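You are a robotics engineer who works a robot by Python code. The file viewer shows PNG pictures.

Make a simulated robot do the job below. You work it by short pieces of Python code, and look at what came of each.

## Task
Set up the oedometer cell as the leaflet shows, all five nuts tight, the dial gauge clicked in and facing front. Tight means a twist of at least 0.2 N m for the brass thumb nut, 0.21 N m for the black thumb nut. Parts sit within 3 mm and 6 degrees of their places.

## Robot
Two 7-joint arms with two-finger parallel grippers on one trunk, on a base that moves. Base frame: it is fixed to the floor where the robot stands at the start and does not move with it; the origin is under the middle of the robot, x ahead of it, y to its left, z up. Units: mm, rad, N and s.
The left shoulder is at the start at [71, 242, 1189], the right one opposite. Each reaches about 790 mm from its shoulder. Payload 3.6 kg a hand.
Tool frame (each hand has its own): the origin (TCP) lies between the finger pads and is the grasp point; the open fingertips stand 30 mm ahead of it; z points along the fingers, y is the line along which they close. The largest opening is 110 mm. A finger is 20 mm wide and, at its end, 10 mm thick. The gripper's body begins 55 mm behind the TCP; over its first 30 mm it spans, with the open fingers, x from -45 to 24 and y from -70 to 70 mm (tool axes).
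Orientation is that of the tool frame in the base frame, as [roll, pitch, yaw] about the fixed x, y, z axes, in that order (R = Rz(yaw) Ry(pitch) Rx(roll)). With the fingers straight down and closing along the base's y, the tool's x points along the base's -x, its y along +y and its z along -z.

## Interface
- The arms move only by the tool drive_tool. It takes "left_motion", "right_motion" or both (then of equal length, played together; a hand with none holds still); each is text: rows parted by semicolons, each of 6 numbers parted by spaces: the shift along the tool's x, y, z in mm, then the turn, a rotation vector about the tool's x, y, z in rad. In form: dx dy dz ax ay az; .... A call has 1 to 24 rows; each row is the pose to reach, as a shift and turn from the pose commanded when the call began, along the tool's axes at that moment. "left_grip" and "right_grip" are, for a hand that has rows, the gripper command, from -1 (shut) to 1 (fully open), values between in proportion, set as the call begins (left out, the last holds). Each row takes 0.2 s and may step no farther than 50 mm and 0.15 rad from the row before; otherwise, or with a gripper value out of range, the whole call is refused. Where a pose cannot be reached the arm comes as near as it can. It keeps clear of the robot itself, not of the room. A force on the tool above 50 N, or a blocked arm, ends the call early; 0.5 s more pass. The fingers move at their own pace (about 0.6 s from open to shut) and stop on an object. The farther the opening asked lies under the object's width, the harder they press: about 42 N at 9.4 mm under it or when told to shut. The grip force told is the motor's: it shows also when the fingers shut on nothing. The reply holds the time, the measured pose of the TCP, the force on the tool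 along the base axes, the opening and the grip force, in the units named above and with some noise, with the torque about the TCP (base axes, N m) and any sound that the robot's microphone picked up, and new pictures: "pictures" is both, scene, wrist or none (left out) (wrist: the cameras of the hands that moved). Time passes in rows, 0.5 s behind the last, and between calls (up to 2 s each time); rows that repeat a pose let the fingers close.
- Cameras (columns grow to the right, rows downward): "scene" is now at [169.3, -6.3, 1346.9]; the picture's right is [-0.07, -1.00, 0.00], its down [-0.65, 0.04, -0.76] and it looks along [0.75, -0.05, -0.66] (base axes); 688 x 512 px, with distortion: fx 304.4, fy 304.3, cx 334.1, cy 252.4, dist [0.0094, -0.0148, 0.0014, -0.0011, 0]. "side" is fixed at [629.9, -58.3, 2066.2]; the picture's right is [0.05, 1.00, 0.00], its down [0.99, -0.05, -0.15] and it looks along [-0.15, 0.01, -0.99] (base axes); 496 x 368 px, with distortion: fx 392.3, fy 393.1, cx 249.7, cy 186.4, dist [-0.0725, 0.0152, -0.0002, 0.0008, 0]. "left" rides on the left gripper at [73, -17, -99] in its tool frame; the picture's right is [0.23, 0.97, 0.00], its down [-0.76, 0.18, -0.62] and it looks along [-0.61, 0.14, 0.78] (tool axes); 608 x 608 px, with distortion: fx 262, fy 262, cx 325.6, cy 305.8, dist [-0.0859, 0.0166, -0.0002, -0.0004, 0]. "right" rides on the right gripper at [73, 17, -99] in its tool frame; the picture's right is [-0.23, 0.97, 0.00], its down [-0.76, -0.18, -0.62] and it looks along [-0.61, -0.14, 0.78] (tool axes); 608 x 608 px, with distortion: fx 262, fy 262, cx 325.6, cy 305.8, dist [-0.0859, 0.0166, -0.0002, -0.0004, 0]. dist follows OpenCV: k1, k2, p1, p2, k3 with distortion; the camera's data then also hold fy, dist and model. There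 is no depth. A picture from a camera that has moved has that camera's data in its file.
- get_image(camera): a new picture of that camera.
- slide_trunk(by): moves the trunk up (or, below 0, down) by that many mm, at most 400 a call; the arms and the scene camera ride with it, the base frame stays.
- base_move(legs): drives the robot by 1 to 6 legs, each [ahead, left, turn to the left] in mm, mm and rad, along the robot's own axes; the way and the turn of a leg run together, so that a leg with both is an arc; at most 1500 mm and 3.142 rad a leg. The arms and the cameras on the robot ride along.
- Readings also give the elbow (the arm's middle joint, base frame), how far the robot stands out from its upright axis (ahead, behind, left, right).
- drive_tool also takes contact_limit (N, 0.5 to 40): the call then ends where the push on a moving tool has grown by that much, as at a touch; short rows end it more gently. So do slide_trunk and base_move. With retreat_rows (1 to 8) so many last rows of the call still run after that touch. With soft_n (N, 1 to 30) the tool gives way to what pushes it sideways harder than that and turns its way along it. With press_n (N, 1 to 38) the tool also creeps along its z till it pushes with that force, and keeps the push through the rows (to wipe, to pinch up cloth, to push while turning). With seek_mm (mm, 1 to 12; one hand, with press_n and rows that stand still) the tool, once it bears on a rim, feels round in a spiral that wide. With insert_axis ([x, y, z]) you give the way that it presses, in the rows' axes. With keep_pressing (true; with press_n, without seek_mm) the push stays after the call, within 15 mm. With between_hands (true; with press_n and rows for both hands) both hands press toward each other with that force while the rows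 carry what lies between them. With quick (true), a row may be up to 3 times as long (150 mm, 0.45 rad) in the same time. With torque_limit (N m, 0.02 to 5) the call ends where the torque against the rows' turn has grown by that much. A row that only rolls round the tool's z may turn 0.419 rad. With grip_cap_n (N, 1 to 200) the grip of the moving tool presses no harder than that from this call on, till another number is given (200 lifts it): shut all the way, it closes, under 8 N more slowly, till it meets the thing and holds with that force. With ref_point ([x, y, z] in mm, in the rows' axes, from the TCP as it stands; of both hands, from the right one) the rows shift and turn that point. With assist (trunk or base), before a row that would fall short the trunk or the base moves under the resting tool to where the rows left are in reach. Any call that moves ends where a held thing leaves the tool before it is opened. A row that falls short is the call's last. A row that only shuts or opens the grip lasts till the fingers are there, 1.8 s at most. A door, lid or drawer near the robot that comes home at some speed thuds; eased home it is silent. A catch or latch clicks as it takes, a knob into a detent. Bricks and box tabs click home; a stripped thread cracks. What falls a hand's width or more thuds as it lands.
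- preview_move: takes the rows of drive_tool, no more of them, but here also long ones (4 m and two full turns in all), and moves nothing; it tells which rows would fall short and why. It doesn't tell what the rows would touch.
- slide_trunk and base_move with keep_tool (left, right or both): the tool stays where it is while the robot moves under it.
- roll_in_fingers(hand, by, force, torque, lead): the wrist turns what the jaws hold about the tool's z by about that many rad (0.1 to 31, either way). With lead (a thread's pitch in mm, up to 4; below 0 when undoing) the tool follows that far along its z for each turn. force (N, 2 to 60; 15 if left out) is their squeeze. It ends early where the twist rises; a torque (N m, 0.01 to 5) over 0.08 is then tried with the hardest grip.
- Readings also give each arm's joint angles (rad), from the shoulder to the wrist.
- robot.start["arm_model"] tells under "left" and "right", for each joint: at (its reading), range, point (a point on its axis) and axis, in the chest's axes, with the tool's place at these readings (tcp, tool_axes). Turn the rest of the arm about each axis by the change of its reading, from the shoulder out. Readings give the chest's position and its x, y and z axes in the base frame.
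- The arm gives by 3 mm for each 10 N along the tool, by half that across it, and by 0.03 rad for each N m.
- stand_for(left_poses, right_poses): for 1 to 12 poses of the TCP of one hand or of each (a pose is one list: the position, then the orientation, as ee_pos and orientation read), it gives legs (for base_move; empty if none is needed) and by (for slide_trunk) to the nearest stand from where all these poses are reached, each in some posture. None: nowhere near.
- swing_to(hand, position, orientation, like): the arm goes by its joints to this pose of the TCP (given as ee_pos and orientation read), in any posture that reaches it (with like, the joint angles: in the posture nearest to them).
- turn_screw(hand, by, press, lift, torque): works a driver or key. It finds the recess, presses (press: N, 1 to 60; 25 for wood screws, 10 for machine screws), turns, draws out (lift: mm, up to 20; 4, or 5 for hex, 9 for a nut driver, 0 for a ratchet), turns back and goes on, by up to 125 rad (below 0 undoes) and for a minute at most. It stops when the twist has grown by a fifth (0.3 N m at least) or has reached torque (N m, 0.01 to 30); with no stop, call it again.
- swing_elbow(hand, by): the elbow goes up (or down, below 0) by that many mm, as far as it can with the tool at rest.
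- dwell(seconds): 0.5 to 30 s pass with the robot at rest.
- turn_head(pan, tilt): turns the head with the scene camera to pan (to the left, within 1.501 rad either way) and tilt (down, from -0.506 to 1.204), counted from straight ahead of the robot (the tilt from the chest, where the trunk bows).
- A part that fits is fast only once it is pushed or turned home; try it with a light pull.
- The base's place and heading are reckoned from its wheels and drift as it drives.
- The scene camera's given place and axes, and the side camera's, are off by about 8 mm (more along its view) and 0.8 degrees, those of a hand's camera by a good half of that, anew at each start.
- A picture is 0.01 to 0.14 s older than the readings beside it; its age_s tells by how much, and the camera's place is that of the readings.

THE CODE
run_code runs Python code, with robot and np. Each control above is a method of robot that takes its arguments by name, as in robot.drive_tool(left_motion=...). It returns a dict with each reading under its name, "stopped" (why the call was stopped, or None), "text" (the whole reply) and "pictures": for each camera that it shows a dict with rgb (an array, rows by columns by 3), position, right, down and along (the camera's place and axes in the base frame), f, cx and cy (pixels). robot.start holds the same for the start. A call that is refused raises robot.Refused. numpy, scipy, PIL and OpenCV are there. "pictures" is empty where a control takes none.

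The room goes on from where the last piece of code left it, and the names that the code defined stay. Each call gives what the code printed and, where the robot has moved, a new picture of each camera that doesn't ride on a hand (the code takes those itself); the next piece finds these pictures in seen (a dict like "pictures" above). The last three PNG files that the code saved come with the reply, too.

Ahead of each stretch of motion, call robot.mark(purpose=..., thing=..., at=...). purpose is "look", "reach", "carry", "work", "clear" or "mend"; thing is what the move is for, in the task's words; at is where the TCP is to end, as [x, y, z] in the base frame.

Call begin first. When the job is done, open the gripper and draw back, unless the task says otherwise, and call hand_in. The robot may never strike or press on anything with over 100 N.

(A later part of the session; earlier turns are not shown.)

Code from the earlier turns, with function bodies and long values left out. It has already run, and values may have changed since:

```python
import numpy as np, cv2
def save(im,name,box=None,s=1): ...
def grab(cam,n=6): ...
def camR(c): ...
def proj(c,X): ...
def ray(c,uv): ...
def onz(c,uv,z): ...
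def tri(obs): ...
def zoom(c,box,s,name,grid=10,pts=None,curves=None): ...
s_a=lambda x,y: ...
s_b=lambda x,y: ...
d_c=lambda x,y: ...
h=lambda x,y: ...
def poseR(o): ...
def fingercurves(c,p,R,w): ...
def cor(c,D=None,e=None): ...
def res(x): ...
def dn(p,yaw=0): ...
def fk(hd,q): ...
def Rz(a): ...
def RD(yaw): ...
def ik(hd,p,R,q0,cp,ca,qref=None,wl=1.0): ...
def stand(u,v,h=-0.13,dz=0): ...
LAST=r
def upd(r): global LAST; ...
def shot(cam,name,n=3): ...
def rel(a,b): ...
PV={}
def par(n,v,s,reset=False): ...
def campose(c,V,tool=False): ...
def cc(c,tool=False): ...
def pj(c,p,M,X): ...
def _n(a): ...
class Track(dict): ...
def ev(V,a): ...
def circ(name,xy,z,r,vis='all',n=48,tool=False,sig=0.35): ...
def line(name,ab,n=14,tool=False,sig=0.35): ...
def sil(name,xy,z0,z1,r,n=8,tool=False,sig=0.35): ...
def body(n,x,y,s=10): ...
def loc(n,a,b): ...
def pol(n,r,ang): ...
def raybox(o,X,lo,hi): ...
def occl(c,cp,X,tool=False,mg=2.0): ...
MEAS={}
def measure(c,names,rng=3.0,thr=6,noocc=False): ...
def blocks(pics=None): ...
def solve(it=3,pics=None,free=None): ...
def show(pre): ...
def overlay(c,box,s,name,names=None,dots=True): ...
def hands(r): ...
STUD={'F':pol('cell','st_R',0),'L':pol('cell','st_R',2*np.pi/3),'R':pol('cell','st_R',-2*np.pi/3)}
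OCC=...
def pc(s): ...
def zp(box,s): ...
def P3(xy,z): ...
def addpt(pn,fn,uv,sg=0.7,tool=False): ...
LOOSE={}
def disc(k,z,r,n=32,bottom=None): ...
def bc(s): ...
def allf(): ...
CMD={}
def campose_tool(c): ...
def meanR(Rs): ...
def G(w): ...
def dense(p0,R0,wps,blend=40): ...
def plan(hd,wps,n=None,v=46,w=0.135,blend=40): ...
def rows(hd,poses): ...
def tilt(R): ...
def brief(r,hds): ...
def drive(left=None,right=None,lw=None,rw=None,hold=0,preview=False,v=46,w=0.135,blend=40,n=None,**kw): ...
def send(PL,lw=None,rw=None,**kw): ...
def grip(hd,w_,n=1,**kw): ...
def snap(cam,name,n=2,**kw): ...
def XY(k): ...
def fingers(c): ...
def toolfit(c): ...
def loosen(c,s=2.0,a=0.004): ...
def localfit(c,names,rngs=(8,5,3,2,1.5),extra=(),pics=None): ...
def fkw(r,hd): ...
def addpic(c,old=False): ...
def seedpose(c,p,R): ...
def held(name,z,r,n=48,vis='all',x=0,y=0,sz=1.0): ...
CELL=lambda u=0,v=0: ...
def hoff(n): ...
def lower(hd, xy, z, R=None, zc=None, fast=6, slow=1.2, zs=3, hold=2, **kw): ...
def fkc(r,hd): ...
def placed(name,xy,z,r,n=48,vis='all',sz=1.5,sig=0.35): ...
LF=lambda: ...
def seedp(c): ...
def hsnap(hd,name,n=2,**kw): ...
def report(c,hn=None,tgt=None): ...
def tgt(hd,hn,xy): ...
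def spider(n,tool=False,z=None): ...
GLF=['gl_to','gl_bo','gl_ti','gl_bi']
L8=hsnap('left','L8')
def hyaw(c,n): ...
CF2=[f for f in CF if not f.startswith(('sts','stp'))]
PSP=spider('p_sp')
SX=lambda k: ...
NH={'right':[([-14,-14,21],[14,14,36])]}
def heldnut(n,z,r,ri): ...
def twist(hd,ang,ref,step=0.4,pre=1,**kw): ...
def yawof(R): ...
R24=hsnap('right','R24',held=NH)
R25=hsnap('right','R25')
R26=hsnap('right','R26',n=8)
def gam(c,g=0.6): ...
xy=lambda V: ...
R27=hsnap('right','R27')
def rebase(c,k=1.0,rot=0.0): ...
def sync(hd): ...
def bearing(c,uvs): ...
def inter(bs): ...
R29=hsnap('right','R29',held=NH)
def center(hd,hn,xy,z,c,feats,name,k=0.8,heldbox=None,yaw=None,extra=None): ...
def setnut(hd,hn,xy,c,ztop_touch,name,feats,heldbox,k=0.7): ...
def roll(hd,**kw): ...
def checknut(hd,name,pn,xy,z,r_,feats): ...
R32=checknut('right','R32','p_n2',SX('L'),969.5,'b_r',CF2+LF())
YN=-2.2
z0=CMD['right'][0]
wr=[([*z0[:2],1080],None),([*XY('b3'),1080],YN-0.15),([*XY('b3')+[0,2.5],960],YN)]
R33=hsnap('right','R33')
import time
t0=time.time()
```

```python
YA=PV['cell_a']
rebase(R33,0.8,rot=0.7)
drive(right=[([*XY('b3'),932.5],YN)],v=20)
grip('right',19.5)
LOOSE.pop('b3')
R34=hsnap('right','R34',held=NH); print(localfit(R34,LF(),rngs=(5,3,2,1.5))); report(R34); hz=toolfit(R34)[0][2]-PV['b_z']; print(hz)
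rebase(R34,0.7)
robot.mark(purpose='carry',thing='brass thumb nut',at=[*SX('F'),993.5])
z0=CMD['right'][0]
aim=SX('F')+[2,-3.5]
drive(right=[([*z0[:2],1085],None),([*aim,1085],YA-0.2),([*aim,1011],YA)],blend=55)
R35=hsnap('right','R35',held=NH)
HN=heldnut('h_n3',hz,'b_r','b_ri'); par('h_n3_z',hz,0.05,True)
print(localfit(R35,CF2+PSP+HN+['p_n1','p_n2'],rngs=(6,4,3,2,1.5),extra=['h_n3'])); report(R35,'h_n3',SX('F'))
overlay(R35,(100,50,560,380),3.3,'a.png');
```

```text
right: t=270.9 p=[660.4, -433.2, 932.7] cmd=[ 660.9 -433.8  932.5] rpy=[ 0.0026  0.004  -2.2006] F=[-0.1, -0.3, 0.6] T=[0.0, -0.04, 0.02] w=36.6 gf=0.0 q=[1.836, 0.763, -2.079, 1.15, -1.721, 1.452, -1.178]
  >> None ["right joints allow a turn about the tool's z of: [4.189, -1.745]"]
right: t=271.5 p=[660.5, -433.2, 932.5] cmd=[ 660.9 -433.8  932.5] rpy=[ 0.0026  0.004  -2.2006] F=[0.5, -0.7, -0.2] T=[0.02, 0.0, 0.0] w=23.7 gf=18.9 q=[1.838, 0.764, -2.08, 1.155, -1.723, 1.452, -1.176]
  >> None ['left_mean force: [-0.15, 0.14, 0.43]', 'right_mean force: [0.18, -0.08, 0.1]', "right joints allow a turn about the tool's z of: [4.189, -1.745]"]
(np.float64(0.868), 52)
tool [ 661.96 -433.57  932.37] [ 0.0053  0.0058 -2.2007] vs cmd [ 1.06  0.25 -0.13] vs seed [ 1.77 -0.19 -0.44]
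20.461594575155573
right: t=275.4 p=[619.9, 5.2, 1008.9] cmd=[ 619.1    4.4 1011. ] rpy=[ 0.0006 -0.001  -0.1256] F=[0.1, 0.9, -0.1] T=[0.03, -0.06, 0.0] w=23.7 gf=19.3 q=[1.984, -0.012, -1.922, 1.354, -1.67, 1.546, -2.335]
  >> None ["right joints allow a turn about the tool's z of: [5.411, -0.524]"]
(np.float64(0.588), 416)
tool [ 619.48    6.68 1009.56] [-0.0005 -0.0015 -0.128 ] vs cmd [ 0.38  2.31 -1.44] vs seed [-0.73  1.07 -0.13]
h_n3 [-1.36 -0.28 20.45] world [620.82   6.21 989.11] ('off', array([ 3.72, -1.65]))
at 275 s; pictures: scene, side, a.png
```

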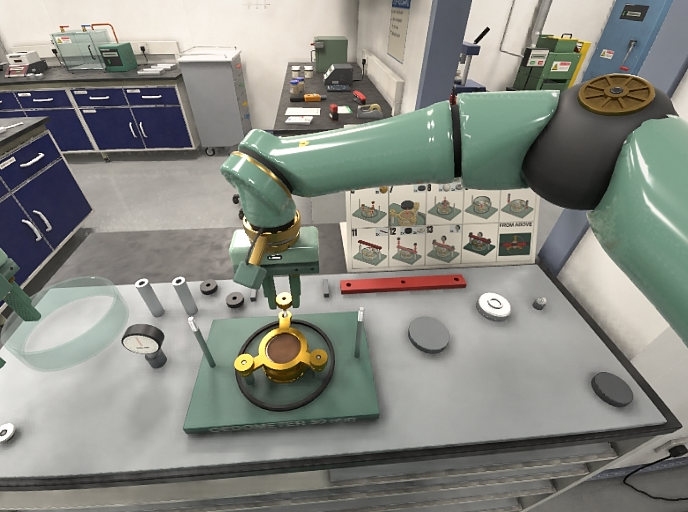

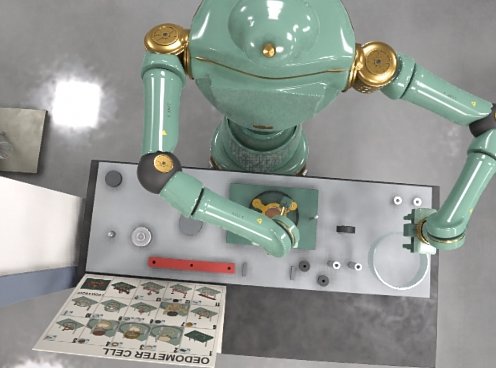

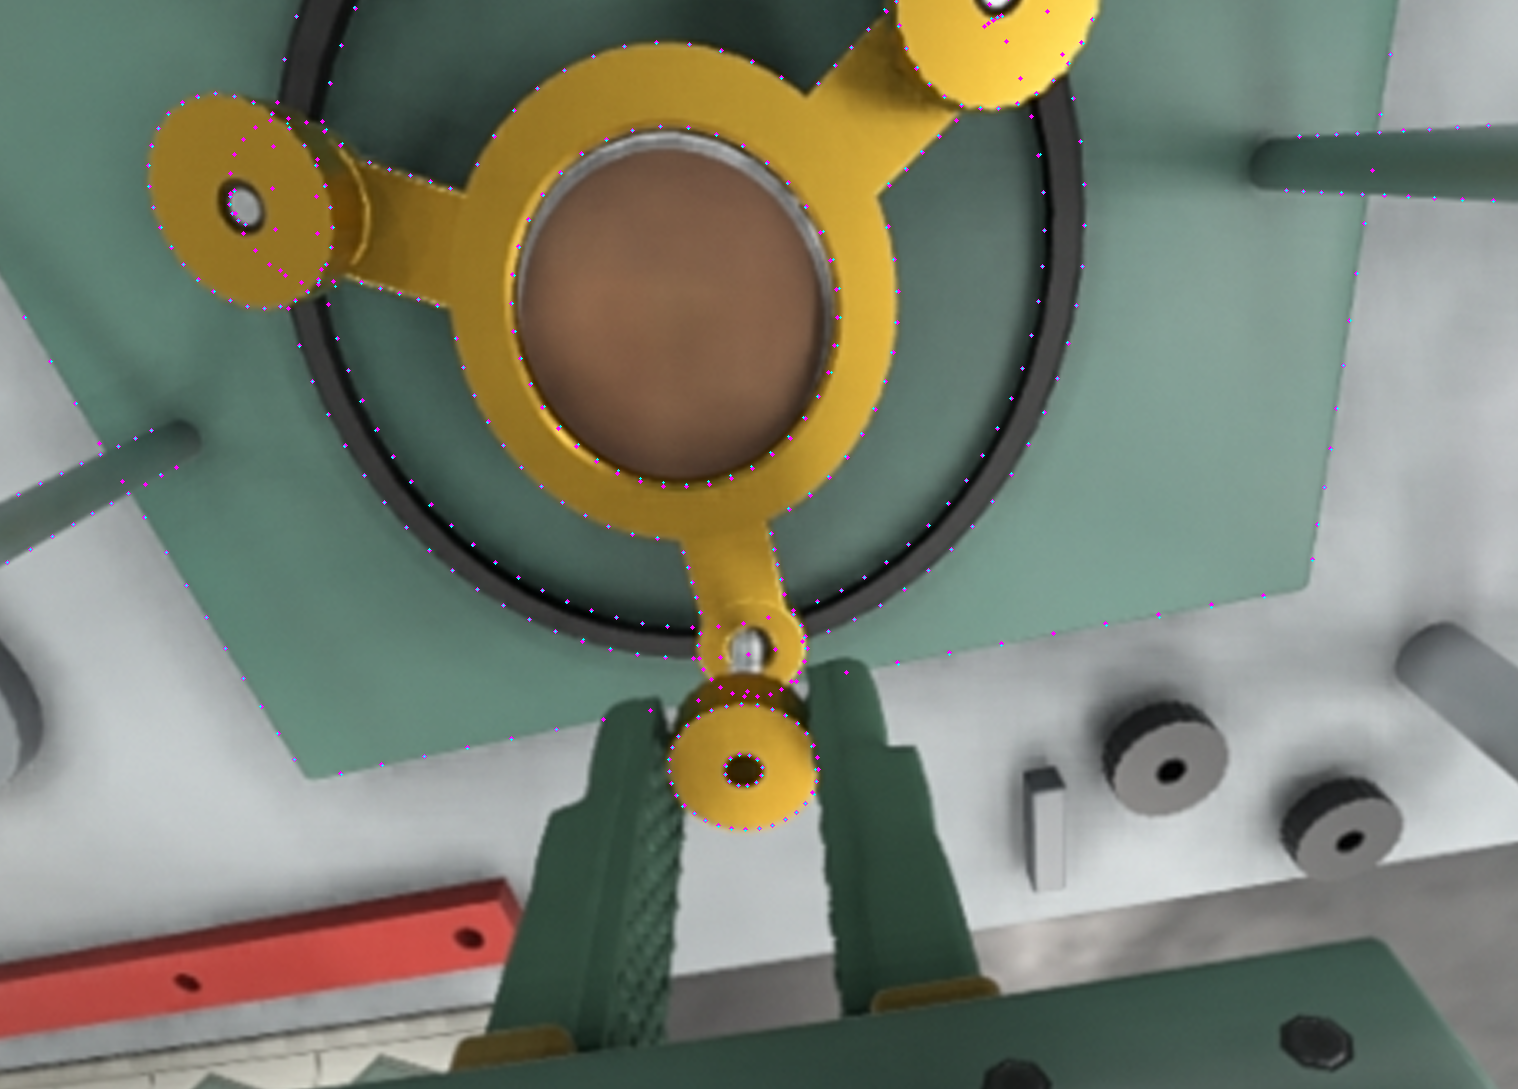

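```python
FN=CF2+PSP+HN+['p_n1','p_n2']
R36,off=center('right','h_n3',SX('F'),1007,R35,FN,'R36',heldbox=NH,k=0.72)
if np.linalg.norm(off)<1.7:
    R37=setnut('right','h_n3',SX('F'),R36,972.5,'R37',FN,NH)
    overlay(R37,(250,200,400,320),9,'a.png',names=['sttF','stsF']);
```

```text
right: t=276.2 p=[617.3, 6.4, 1007.7] cmd=[ 616.8    7.9 1007. ] rpy=[ 0.0006 -0.     -0.1306] F=[-0.3, 0.7, -1.1] T=[0.02, 0.04, 0.02] w=23.7 gf=19.2 q=[1.983, -0.012, -1.922, 1.367, -1.672, 1.541, -2.321]
  >> None ["right joints allow a turn about the tool's z of: [5.411, -0.698]"]
(np.float64(0.606), 420)
tool [ 616.92    6.6  1007.59] [-0.0002 -0.0006 -0.1305] vs cmd [ 0.1  -1.26  0.59] vs seed [ 0.2   0.19 -0.2 ]
h_n3 [-1.36 -0.28 20.45] world [618.24   6.14 987.14] ('off', array([ 1.15, -1.73]))
at 276 s; pictures: scene, side
```

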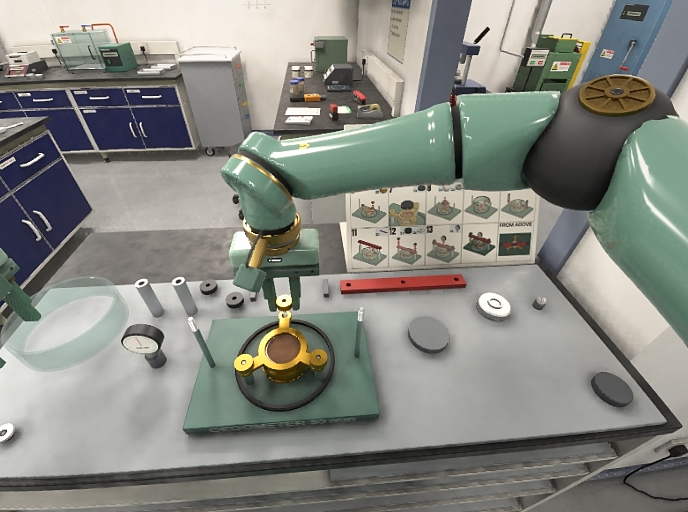

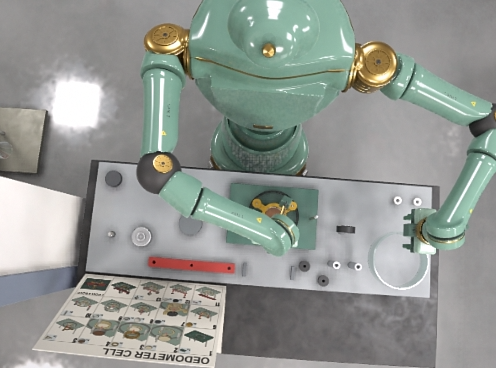

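```python
R37=setnut('right','h_n3',SX('F'),R36,972.5,'R37',FN,NH,k=0.85)
overlay(R37,(250,200,400,320),9,'a.png',names=['sttF','stsF']);
```

```text
right: t=277.9 p=[614.2, 6.5, 1002.3] cmd=[ 616.     8.1 1002.3] rpy=[ 0.0006 -0.002  -0.1306] F=[1.1, 0.8, 0.9] T=[0.07, -0.07, 0.01] w=23.7 gf=19.1 q=[1.976, -0.01, -1.923, 1.379, -1.679, 1.529, -2.304]
  >> stopped in row 6 (right hand): the force on the tool changed by as much as was asked; the commanded pose now lies on the row's line, as far along as the tool got ["right joints allow a turn about the tool's z of: [5.411, -0.698]", "stopped in row 6 (right hand): the force on the tool changed by as much as was asked; the commanded pose now lies on the row's line, as far along as the tool got"]
(np.float64(0.608), 411)
tool [ 614.7     7.51 1002.8 ] [ 0.0005 -0.0019 -0.1302] vs cmd [-1.26 -0.56  0.51] vs seed [ 0.41  0.35 -0.4 ]
h_n3 [-1.36 -0.29 20.45] world [616.05   7.05 982.34] ('off', array([-1.05, -0.82]))
at 278 s; pictures: scene, side, a.png
```

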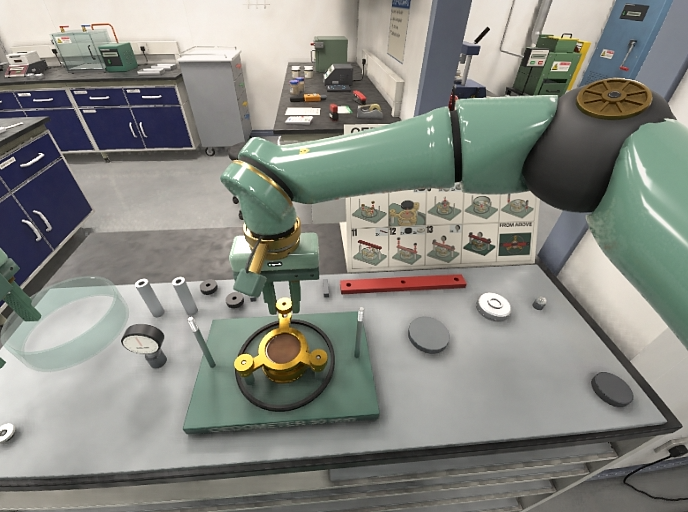

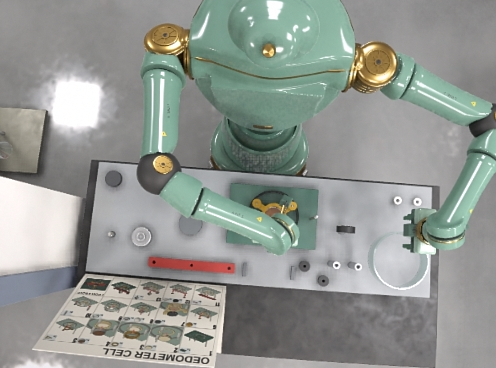

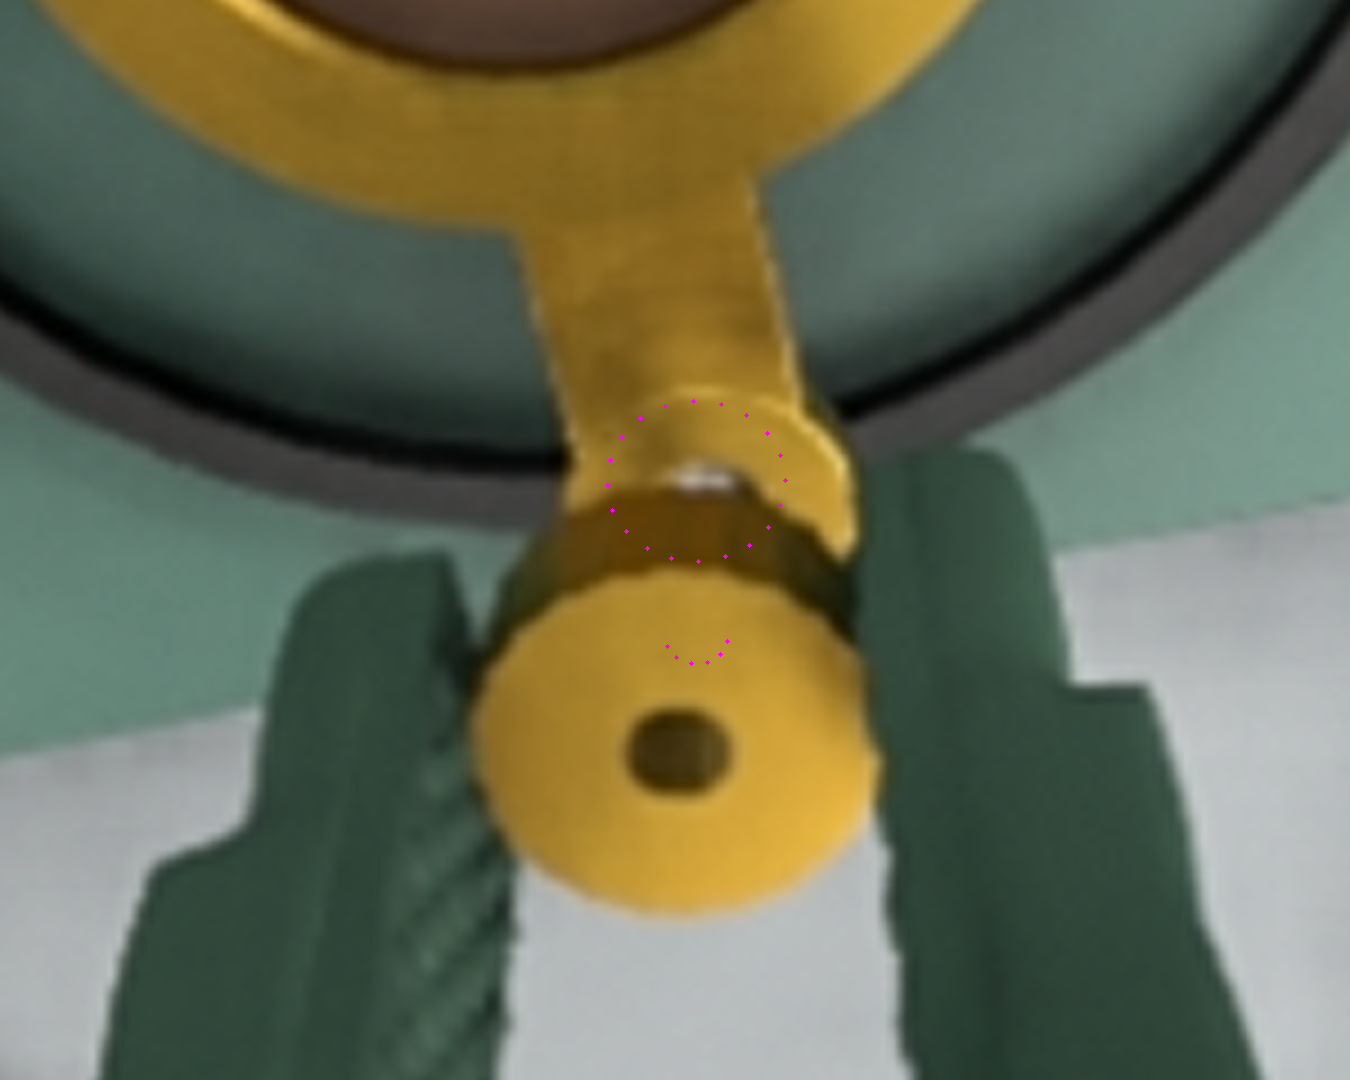

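```python
rebase(R37,1.0); p0,R0=CMD['right']; q=p0[:2]+0.8*(tgt('right','h_n3',SX('F'))-p0[:2])
r=send({'right':[(np.r_[q,z],R0) for z in (1002.6,1001.4,1000,998,996,994,992,990.5,990.5)]},contact_limit=6)
R38=hsnap('right','R38',held=NH); print(localfit(R38,FN,rngs=(5,3,2,1.5),extra=['h_n3_x','h_n3_y'])); report(R38,'h_n3',SX('F'))
```

```text
right: t=279.9 p=[616.0, 7.7, 992.7] cmd=[615.6   8.2 990.5] rpy=[ 0.0006 -0.002  -0.1306] F=[1.3, -0.6, 3.7] T=[-0.01, 0.02, -0.01] w=23.7 gf=18.2 q=[1.957, -0.017, -1.932, 1.368, -1.686, 1.515, -2.299]
  >> None ["right joints allow a turn about the tool's z of: [5.411, -0.698]"]
(np.float64(0.624), 394)
tool [615.82   8.19 992.96] [ 0.0003 -0.0014 -0.13  ] vs cmd [0.26 0.02 2.46] vs seed [-0.26  0.8  -0.54]
h_n3 [-1.29 -0.26 20.45] world [617.1    7.77 972.51] ('off', array([ 0. , -0.1]))
at 280 s; pictures: scene, side
```

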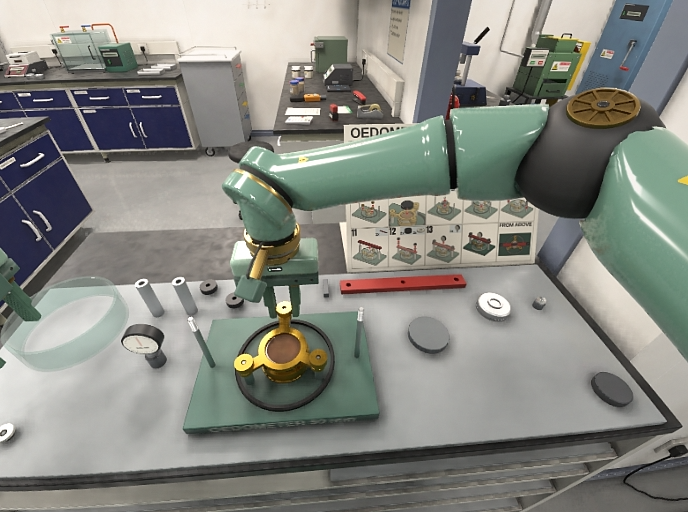

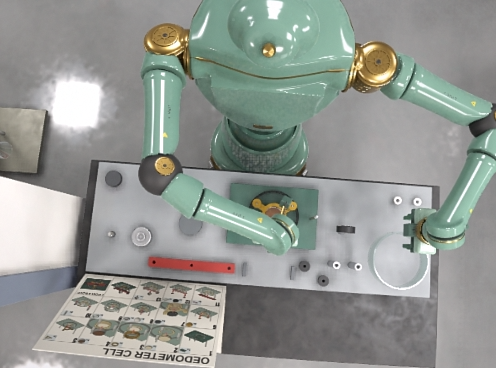

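```python
robot.mark(purpose='work',thing='brass thumb nut',at=[*SX('F'),989.5])
r=twist('right',4.0,[-0.8,0,0],pre=1,press_n=4)
r=roll('right',by=31,force=15,lead=1.0,torque=0.3)
if not r['stopped']: r=roll('right',by=31,force=15,lead=1.0,torque=0.3)
R39=checknut('right','R39','p_n3',SX('F'),969.3,'b_r',CF2+LF())
overlay(R39,(100,100,560,400),3.3,'a.png',names=PSP+['p_n3']);
```

```text
right: t=282.6 p=[616.5, 7.3, 991.8] cmd=[616.    7.3 992.7] rpy=[-0.0016  0.002   2.1486] F=[-1.0, 1.2, 4.2] T=[-0.01, 0.01, 0.02] w=23.6 gf=17.8 q=[1.845, 0.016, -1.784, 1.368, -1.901, 1.669, 1.674]
  >> None ["right joints allow a turn about the tool's z of: [1.396, -4.712]"]
right: t=349.0 p=[616.4, 8.5, 989.5] cmd=[615.7   8.2 990.1] rpy=[-0.0016  0.007   1.0986] F=[0.3, -0.6, -0.9] T=[0.0, 0.0, 0.03] w=37.6 gf=0.0 q=[1.859, 0.005, -1.812, 1.363, -1.871, 1.648, 2.728]
  >> None ['left_mean force: [0.2, 0.15, -0.28]', 'right_mean force: [0.07, -0.39, -0.33]', 'fingers rolled: 19.897', 'strokes: 7']
[482.4, -241.1, 1233.3]
right: t=382.7 p=[617.2, 7.9, 990.5] cmd=[616.8   8.1 991.1] rpy=[ 0.0066 -0.008   2.8596] F=[-0.4, 0.0, -0.7] T=[0.02, 0.02, 0.03] w=36.4 gf=0.1 q=[1.925, -0.016, -1.902, 1.351, -1.731, 1.555, 0.976]
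  >> the twist at the wrist rose to the torque asked for ['left_mean force: [-0.14, 0.26, -0.01]', 'right_mean force: [-0.06, -0.07, -0.39]', 'fingers rolled: 4.451', 'strokes: 4', 'stopped: the twist at the wrist rose to the torque asked for']
[479.9, -235.5, 1248.9]
(np.float64(0.544), 184)
tool [619.1    7.41 990.44] [ 0.0041 -0.0089  2.8581] vs cmd [ 2.31 -0.66 -0.65] vs seed [ 1.97 -0.26 -0.48]
p_n3_x=617.1302(0.14)  p_n3_y=7.6133(0.094)  p_n3_z=968.93(0.26)
at 383 s; pictures: scene, side, a.png
```

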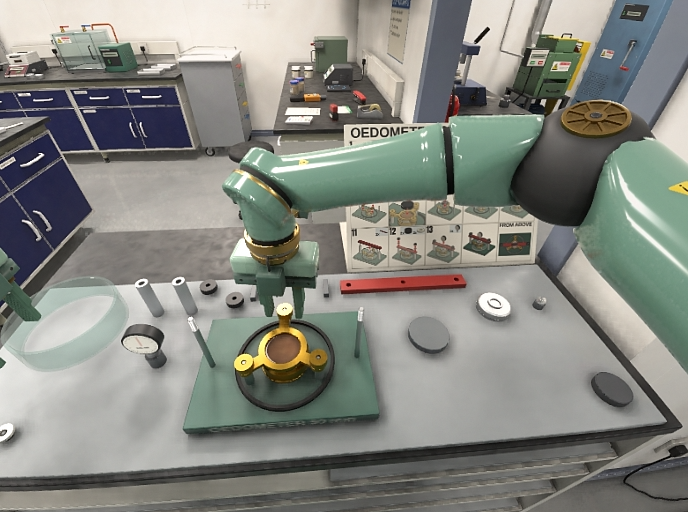

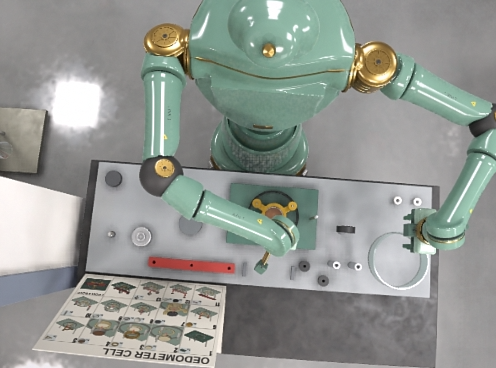

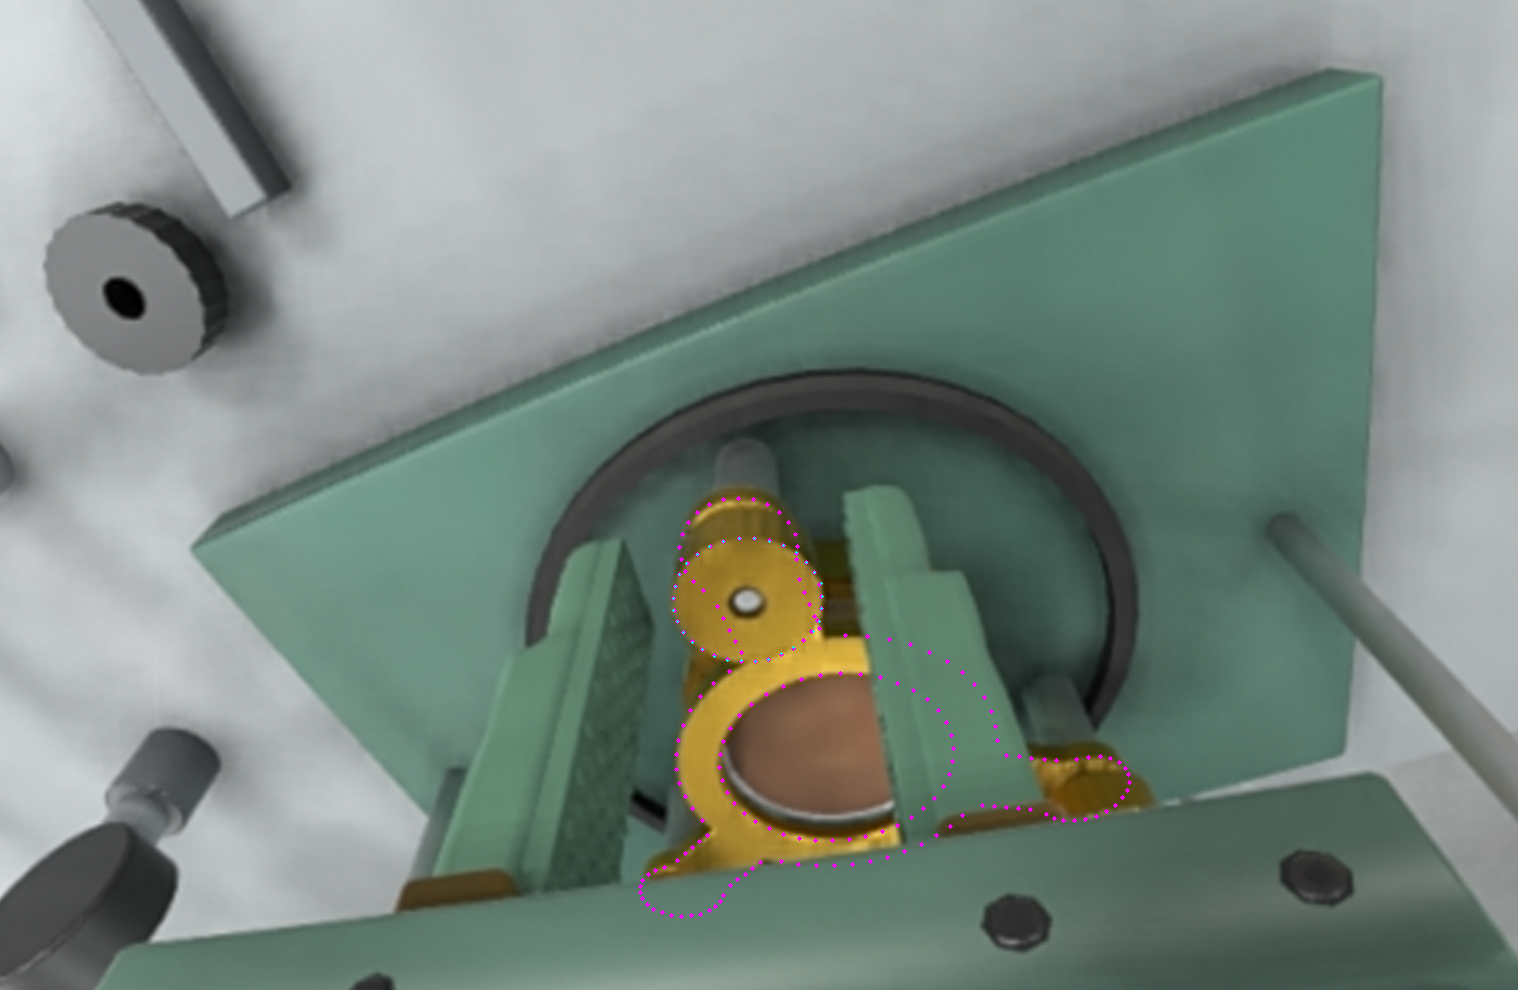

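```python
OCC.append((STUD['F'],953,970,12.5))
PN=['p_n1','p_n2','p_n3']
rebase(R39,0.7,rot=1.0)
YN=-1.3
robot.mark(purpose='reach',thing='dark porous stone',at=[*XY('dark'),933])
z0=CMD['right'][0]
wr=[([*z0[:2],1080],None),([*XY('dark'),1080],YN-0.2),([*XY('dark')+[1,2.5],960],YN)]
drive(right=wr,blend=50,preview=True)
drive(right=wr,blend=50,rw=63); print(LAST['right_elbow'])
R40=hsnap('right','R40')
print(localfit(R40,LF()+CF2,rngs=(6,4,3,2,1.5))); report(R40)
overlay(R40,(0,0,608,400),2.5,'a.png');
```

```text
19 every row is in reach
right: t=386.9 p=[421.8, -453.8, 958.5] cmd=[ 423.4 -455.6  960. ] rpy=[-0.0026  0.005  -1.3006] F=[1.0, -0.2, -0.5] T=[0.0, 0.05, 0.03] w=63.6 gf=0.2 q=[2.286, 1.614, -2.278, 2.131, -2.208, 1.775, -2.0]
  >> None ["right joints allow a turn about the tool's z of: [4.887, -0.873]"]
[145.6, -539.2, 1182.3]
(np.float64(0.363), 62)
tool [ 422.09 -455.87  959.81] [-0.0009  0.0053 -1.3005] vs cmd [-1.34 -0.3  -0.19] vs seed [ 0.63 -1.42 -0.33]
at 387 s; pictures: scene, side, a.png
```

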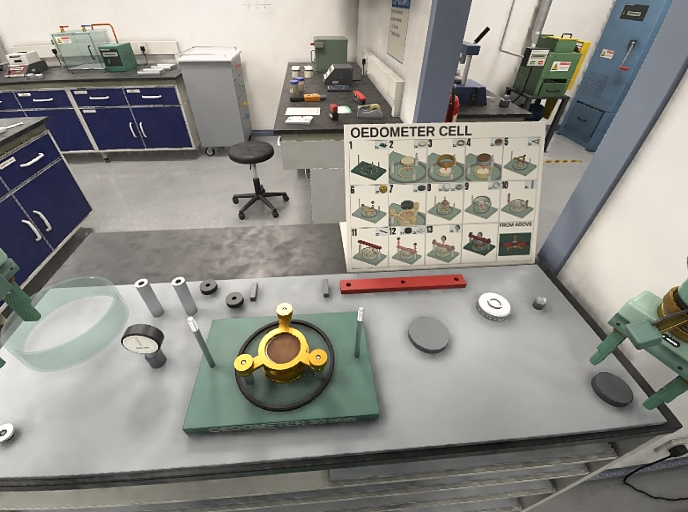

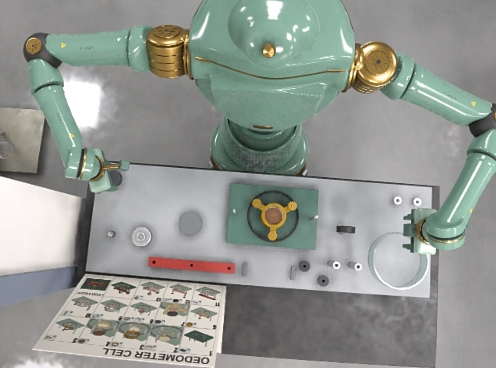

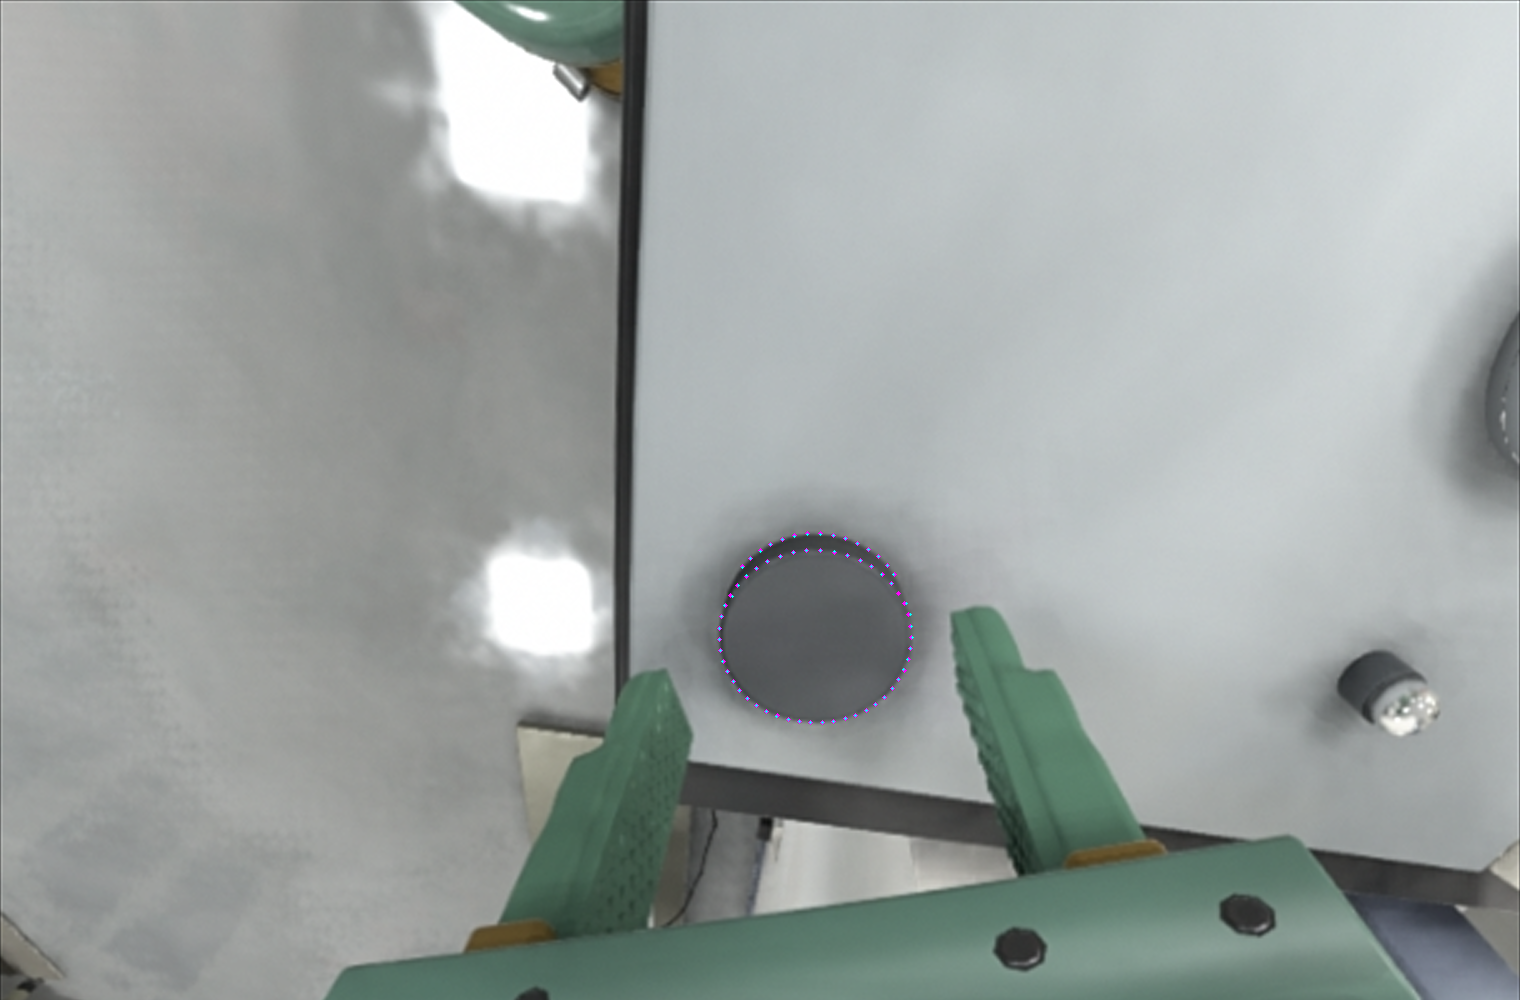

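```python
rebase(R40,0.85,rot=0.7)
drive(right=[([*XY('dark'),933.2],YN)],v=20)
grip('right',44.5)
R41=hsnap('right','R41'); print(localfit(R41,LOOSE['dark'],rngs=(5,3,2,1.5))); report(R41); hz=toolfit(R41)[0][2]-PV['dark_z']; print(hz)
LOOSE.pop('dark')
rebase(R41,0.7)
DST=0.6*XY('p_sp')+0.4*XY('p_clay')
robot.mark(purpose='carry',thing='dark porous stone',at=[*DST,985])
z0=CMD['right'][0]
aim=DST+[1,-3]
drive(right=[([*z0[:2],1085],None),([*aim,1085],YA-0.05),([*aim,999],YA)],blend=55)
DH={'right':[([-27,-27,23],[27,27,39])]}
R42=hsnap('right','R42',held=DH)
held('h_dark',hz,'dark_r',sz=0.5)
FD=CF2+PSP+PN+['h_dark']
print(localfit(R42,FD,rngs=(6,4,3,2,1.5),extra=['h_dark'])); report(R42,'h_dark',DST)
overlay(R42,(130,120,500,400),4,'a.png');
```

```text
right: t=388.0 p=[420.9, -458.5, 933.5] cmd=[ 422.4 -458.1  933.2] rpy=[ 0.0056 -0.006  -1.3006] F=[0.0, 0.0, 0.4] T=[-0.01, -0.02, -0.02] w=63.6 gf=0.0 q=[2.227, 1.602, -2.316, 2.117, -2.211, 1.655, -1.943]
  >> None ["right joints allow a turn about the tool's z of: [4.887, -1.047]"]
right: t=388.5 p=[421.7, -458.2, 934.3] cmd=[ 422.4 -458.1  933.2] rpy=[ 0.0056 -0.008  -1.3006] F=[1.2, 0.0, 0.9] T=[-0.02, 0.0, 0.0] w=48.2 gf=15.6 q=[2.229, 1.602, -2.314, 2.115, -2.211, 1.656, -1.943]
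  >> None ['left_mean force: [-0.29, 0.15, 0.19]', 'right_mean force: [-0.22, -0.03, -0.06]', "right joints allow a turn about the tool's z of: [4.887, -1.047]"]
(np.float64(0.328), 51)
tool [ 422.68 -458.04  934.1 ] [ 0.003  -0.008  -1.2989] vs cmd [0.26 0.03 0.9 ] vs seed [ 0.94  0.4  -0.57]
25.913874781170648
right: t=392.4 p=[557.0, 12.6, 997.7] cmd=[561.5  12.9 999. ] rpy=[-0.0026 -0.004  -0.1296] F=[-0.1, 0.0, -0.3] T=[-0.02, 0.03, 0.01] w=48.2 gf=16.0 q=[1.874, 0.066, -1.768, 1.63, -1.916, 1.649, -2.11]
  >> None ["right joints allow a turn about the tool's z of: [5.585, -0.873]"]
(np.float64(0.515), 331)
tool [558.11  13.71 996.82] [-0.0023 -0.0055 -0.1291] vs cmd [-3.35  0.86 -2.18] vs seed [ 0.38  0.52 -0.54]
h_dark [ 0.13 -0.53 26.  ] world [558.04  13.13 970.82] ('off', array([-2.41, -2.73]))
at 392 s; pictures: scene, side, a.png
```

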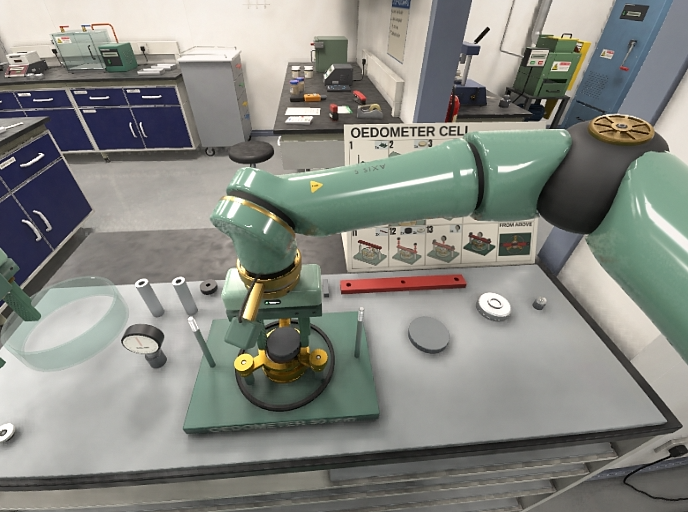

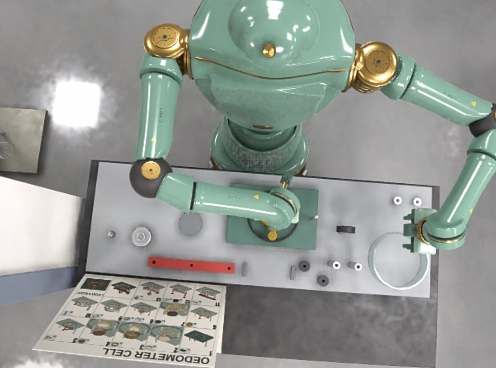

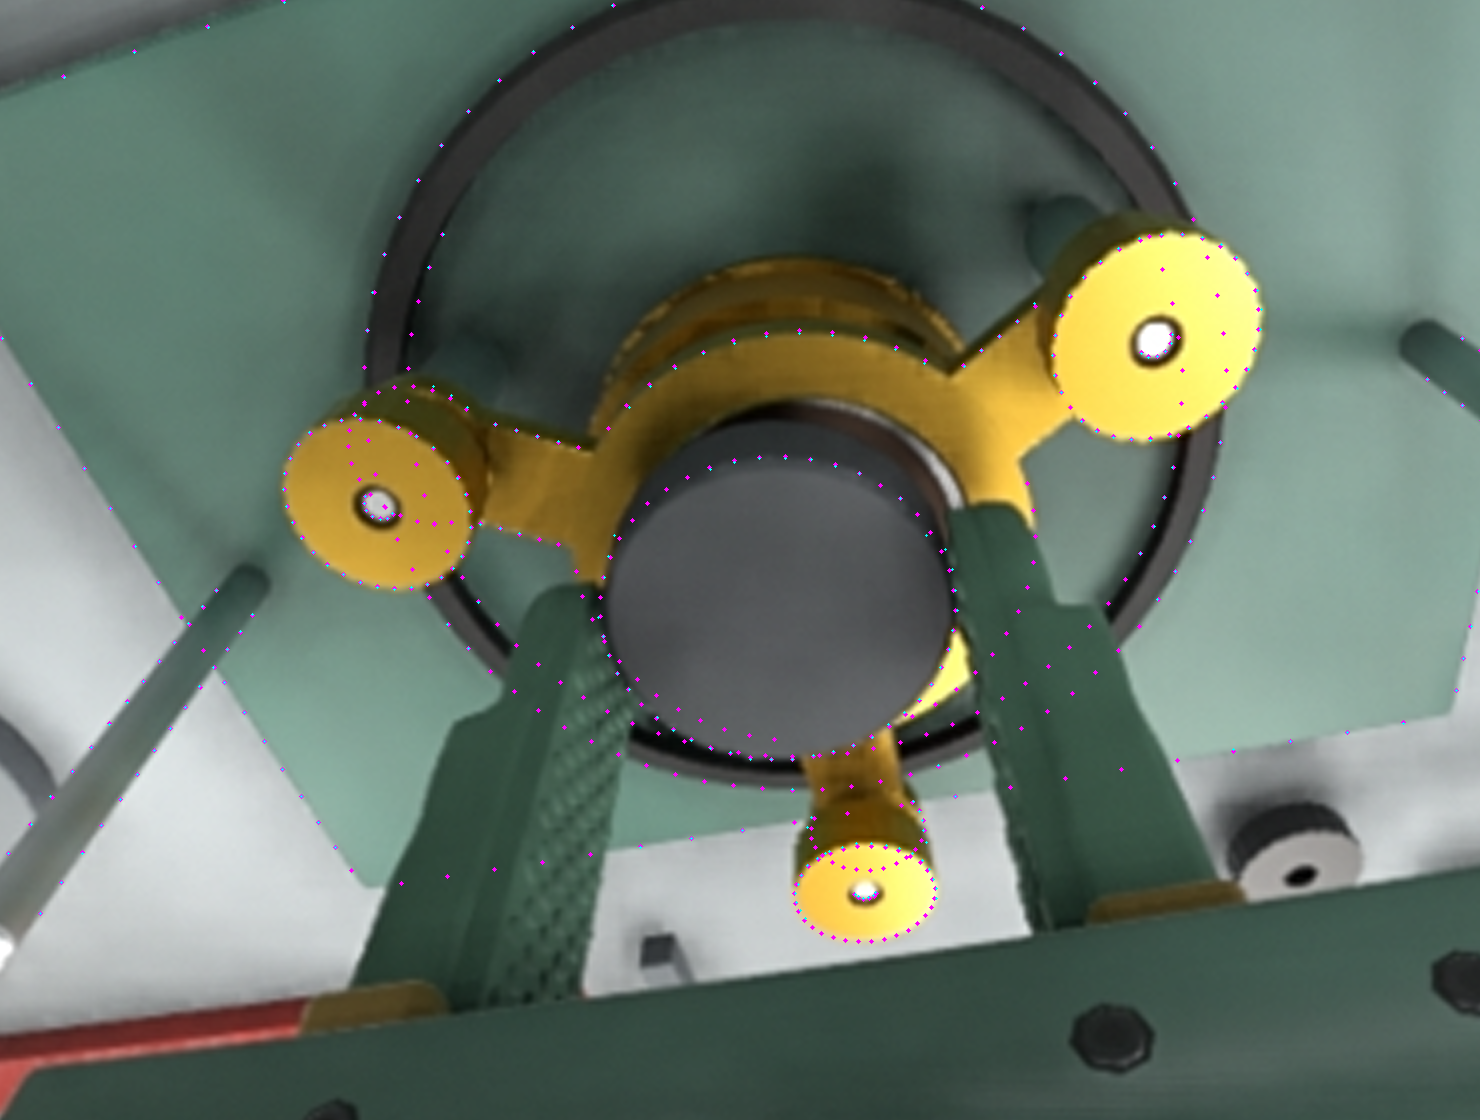

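```python
DST=0.8*XY('p_sp')+0.2*XY('p_clay')
R43,off=center('right','h_dark',DST,993,R42,FD,'R43',heldbox=DH,k=0.9)
def setdown(hd,hn,xy,c,ztop,name,feats,heldbox,k=0.75,lim=6,over=2.2,step=1.6,extra=None):
    rebase(c,1.0); p0,R0=CMD[hd]; d=tgt(hd,hn,xy)-p0[:2]; q=p0[:2]+k*d
    zend=ztop+hoff(hn)[2]-over
    zs=[p0[2]-0.6]; zs+=list(np.linspace(zs[-1],zend,int(np.ceil((zs[-1]-zend)/step))+1)[1:])
    r=send({hd:[(np.r_[q,z],R0) for z in zs+[zend]*2]},contact_limit=lim)
    c2=hsnap(hd,name,held=heldbox); print(localfit(c2,feats,rngs=(5,3,2,1.5),extra=extra or [hn+'_x',hn+'_y'])); report(c2,hn,np.array(xy)); return c2
if np.linalg.norm(off)<1.7:
    R44=setdown('right','h_dark',DST,R43,959.9,'R44',FD,DH)
    overlay(R44,(200,170,440,360),6,'a.png',names=['h_dark']);
```

```text
right: t=393.2 p=[560.6, 15.4, 992.3] cmd=[560.3  16.4 993. ] rpy=[-0.0026 -0.003  -0.1316] F=[-0.7, -0.2, -0.9] T=[-0.02, -0.03, 0.0] w=48.2 gf=15.7 q=[1.868, 0.054, -1.773, 1.609, -1.918, 1.644, -2.117]
  >> None ["right joints allow a turn about the tool's z of: [5.585, -0.873]"]
(np.float64(0.505), 336)
tool [561.25  16.4  993.18] [-0.0017 -0.0051 -0.1306] vs cmd [0.98 0.04 0.18] vs seed [0.28 1.07 0.23]
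h_dark [ 0.13 -0.48 25.99] world [561.18  15.88 967.19] ('off', array([ 0.87, -0.27]))
right: t=395.1 p=[560.6, 15.8, 986.2] cmd=[560.7  16.6 983.7] rpy=[ 0.0016 -0.002  -0.1316] F=[-0.7, -0.7, 4.1] T=[0.03, 0.05, 0.03] w=47.8 gf=15.8 q=[1.854, 0.052, -1.782, 1.606, -1.923, 1.632, -2.112]
  >> None ['left_mean force: [0.36, -0.27, -0.21]', 'right_mean force: [-1.04, -1.17, 4.06]', "right joints allow a turn about the tool's z of: [5.585, -0.873]"]
(np.float64(0.482), 334)
tool [561.01  16.44 986.07] [-0.     -0.0033 -0.1301] vs cmd [ 0.32 -0.12  2.38] vs seed [-0.06  1.02 -0.07]
h_dark [ 0.23 -0.42 25.99] world [560.81  16.04 960.08] ('off', array([ 0.5 , -0.11]))
at 395 s; pictures: scene, side, a.png
```

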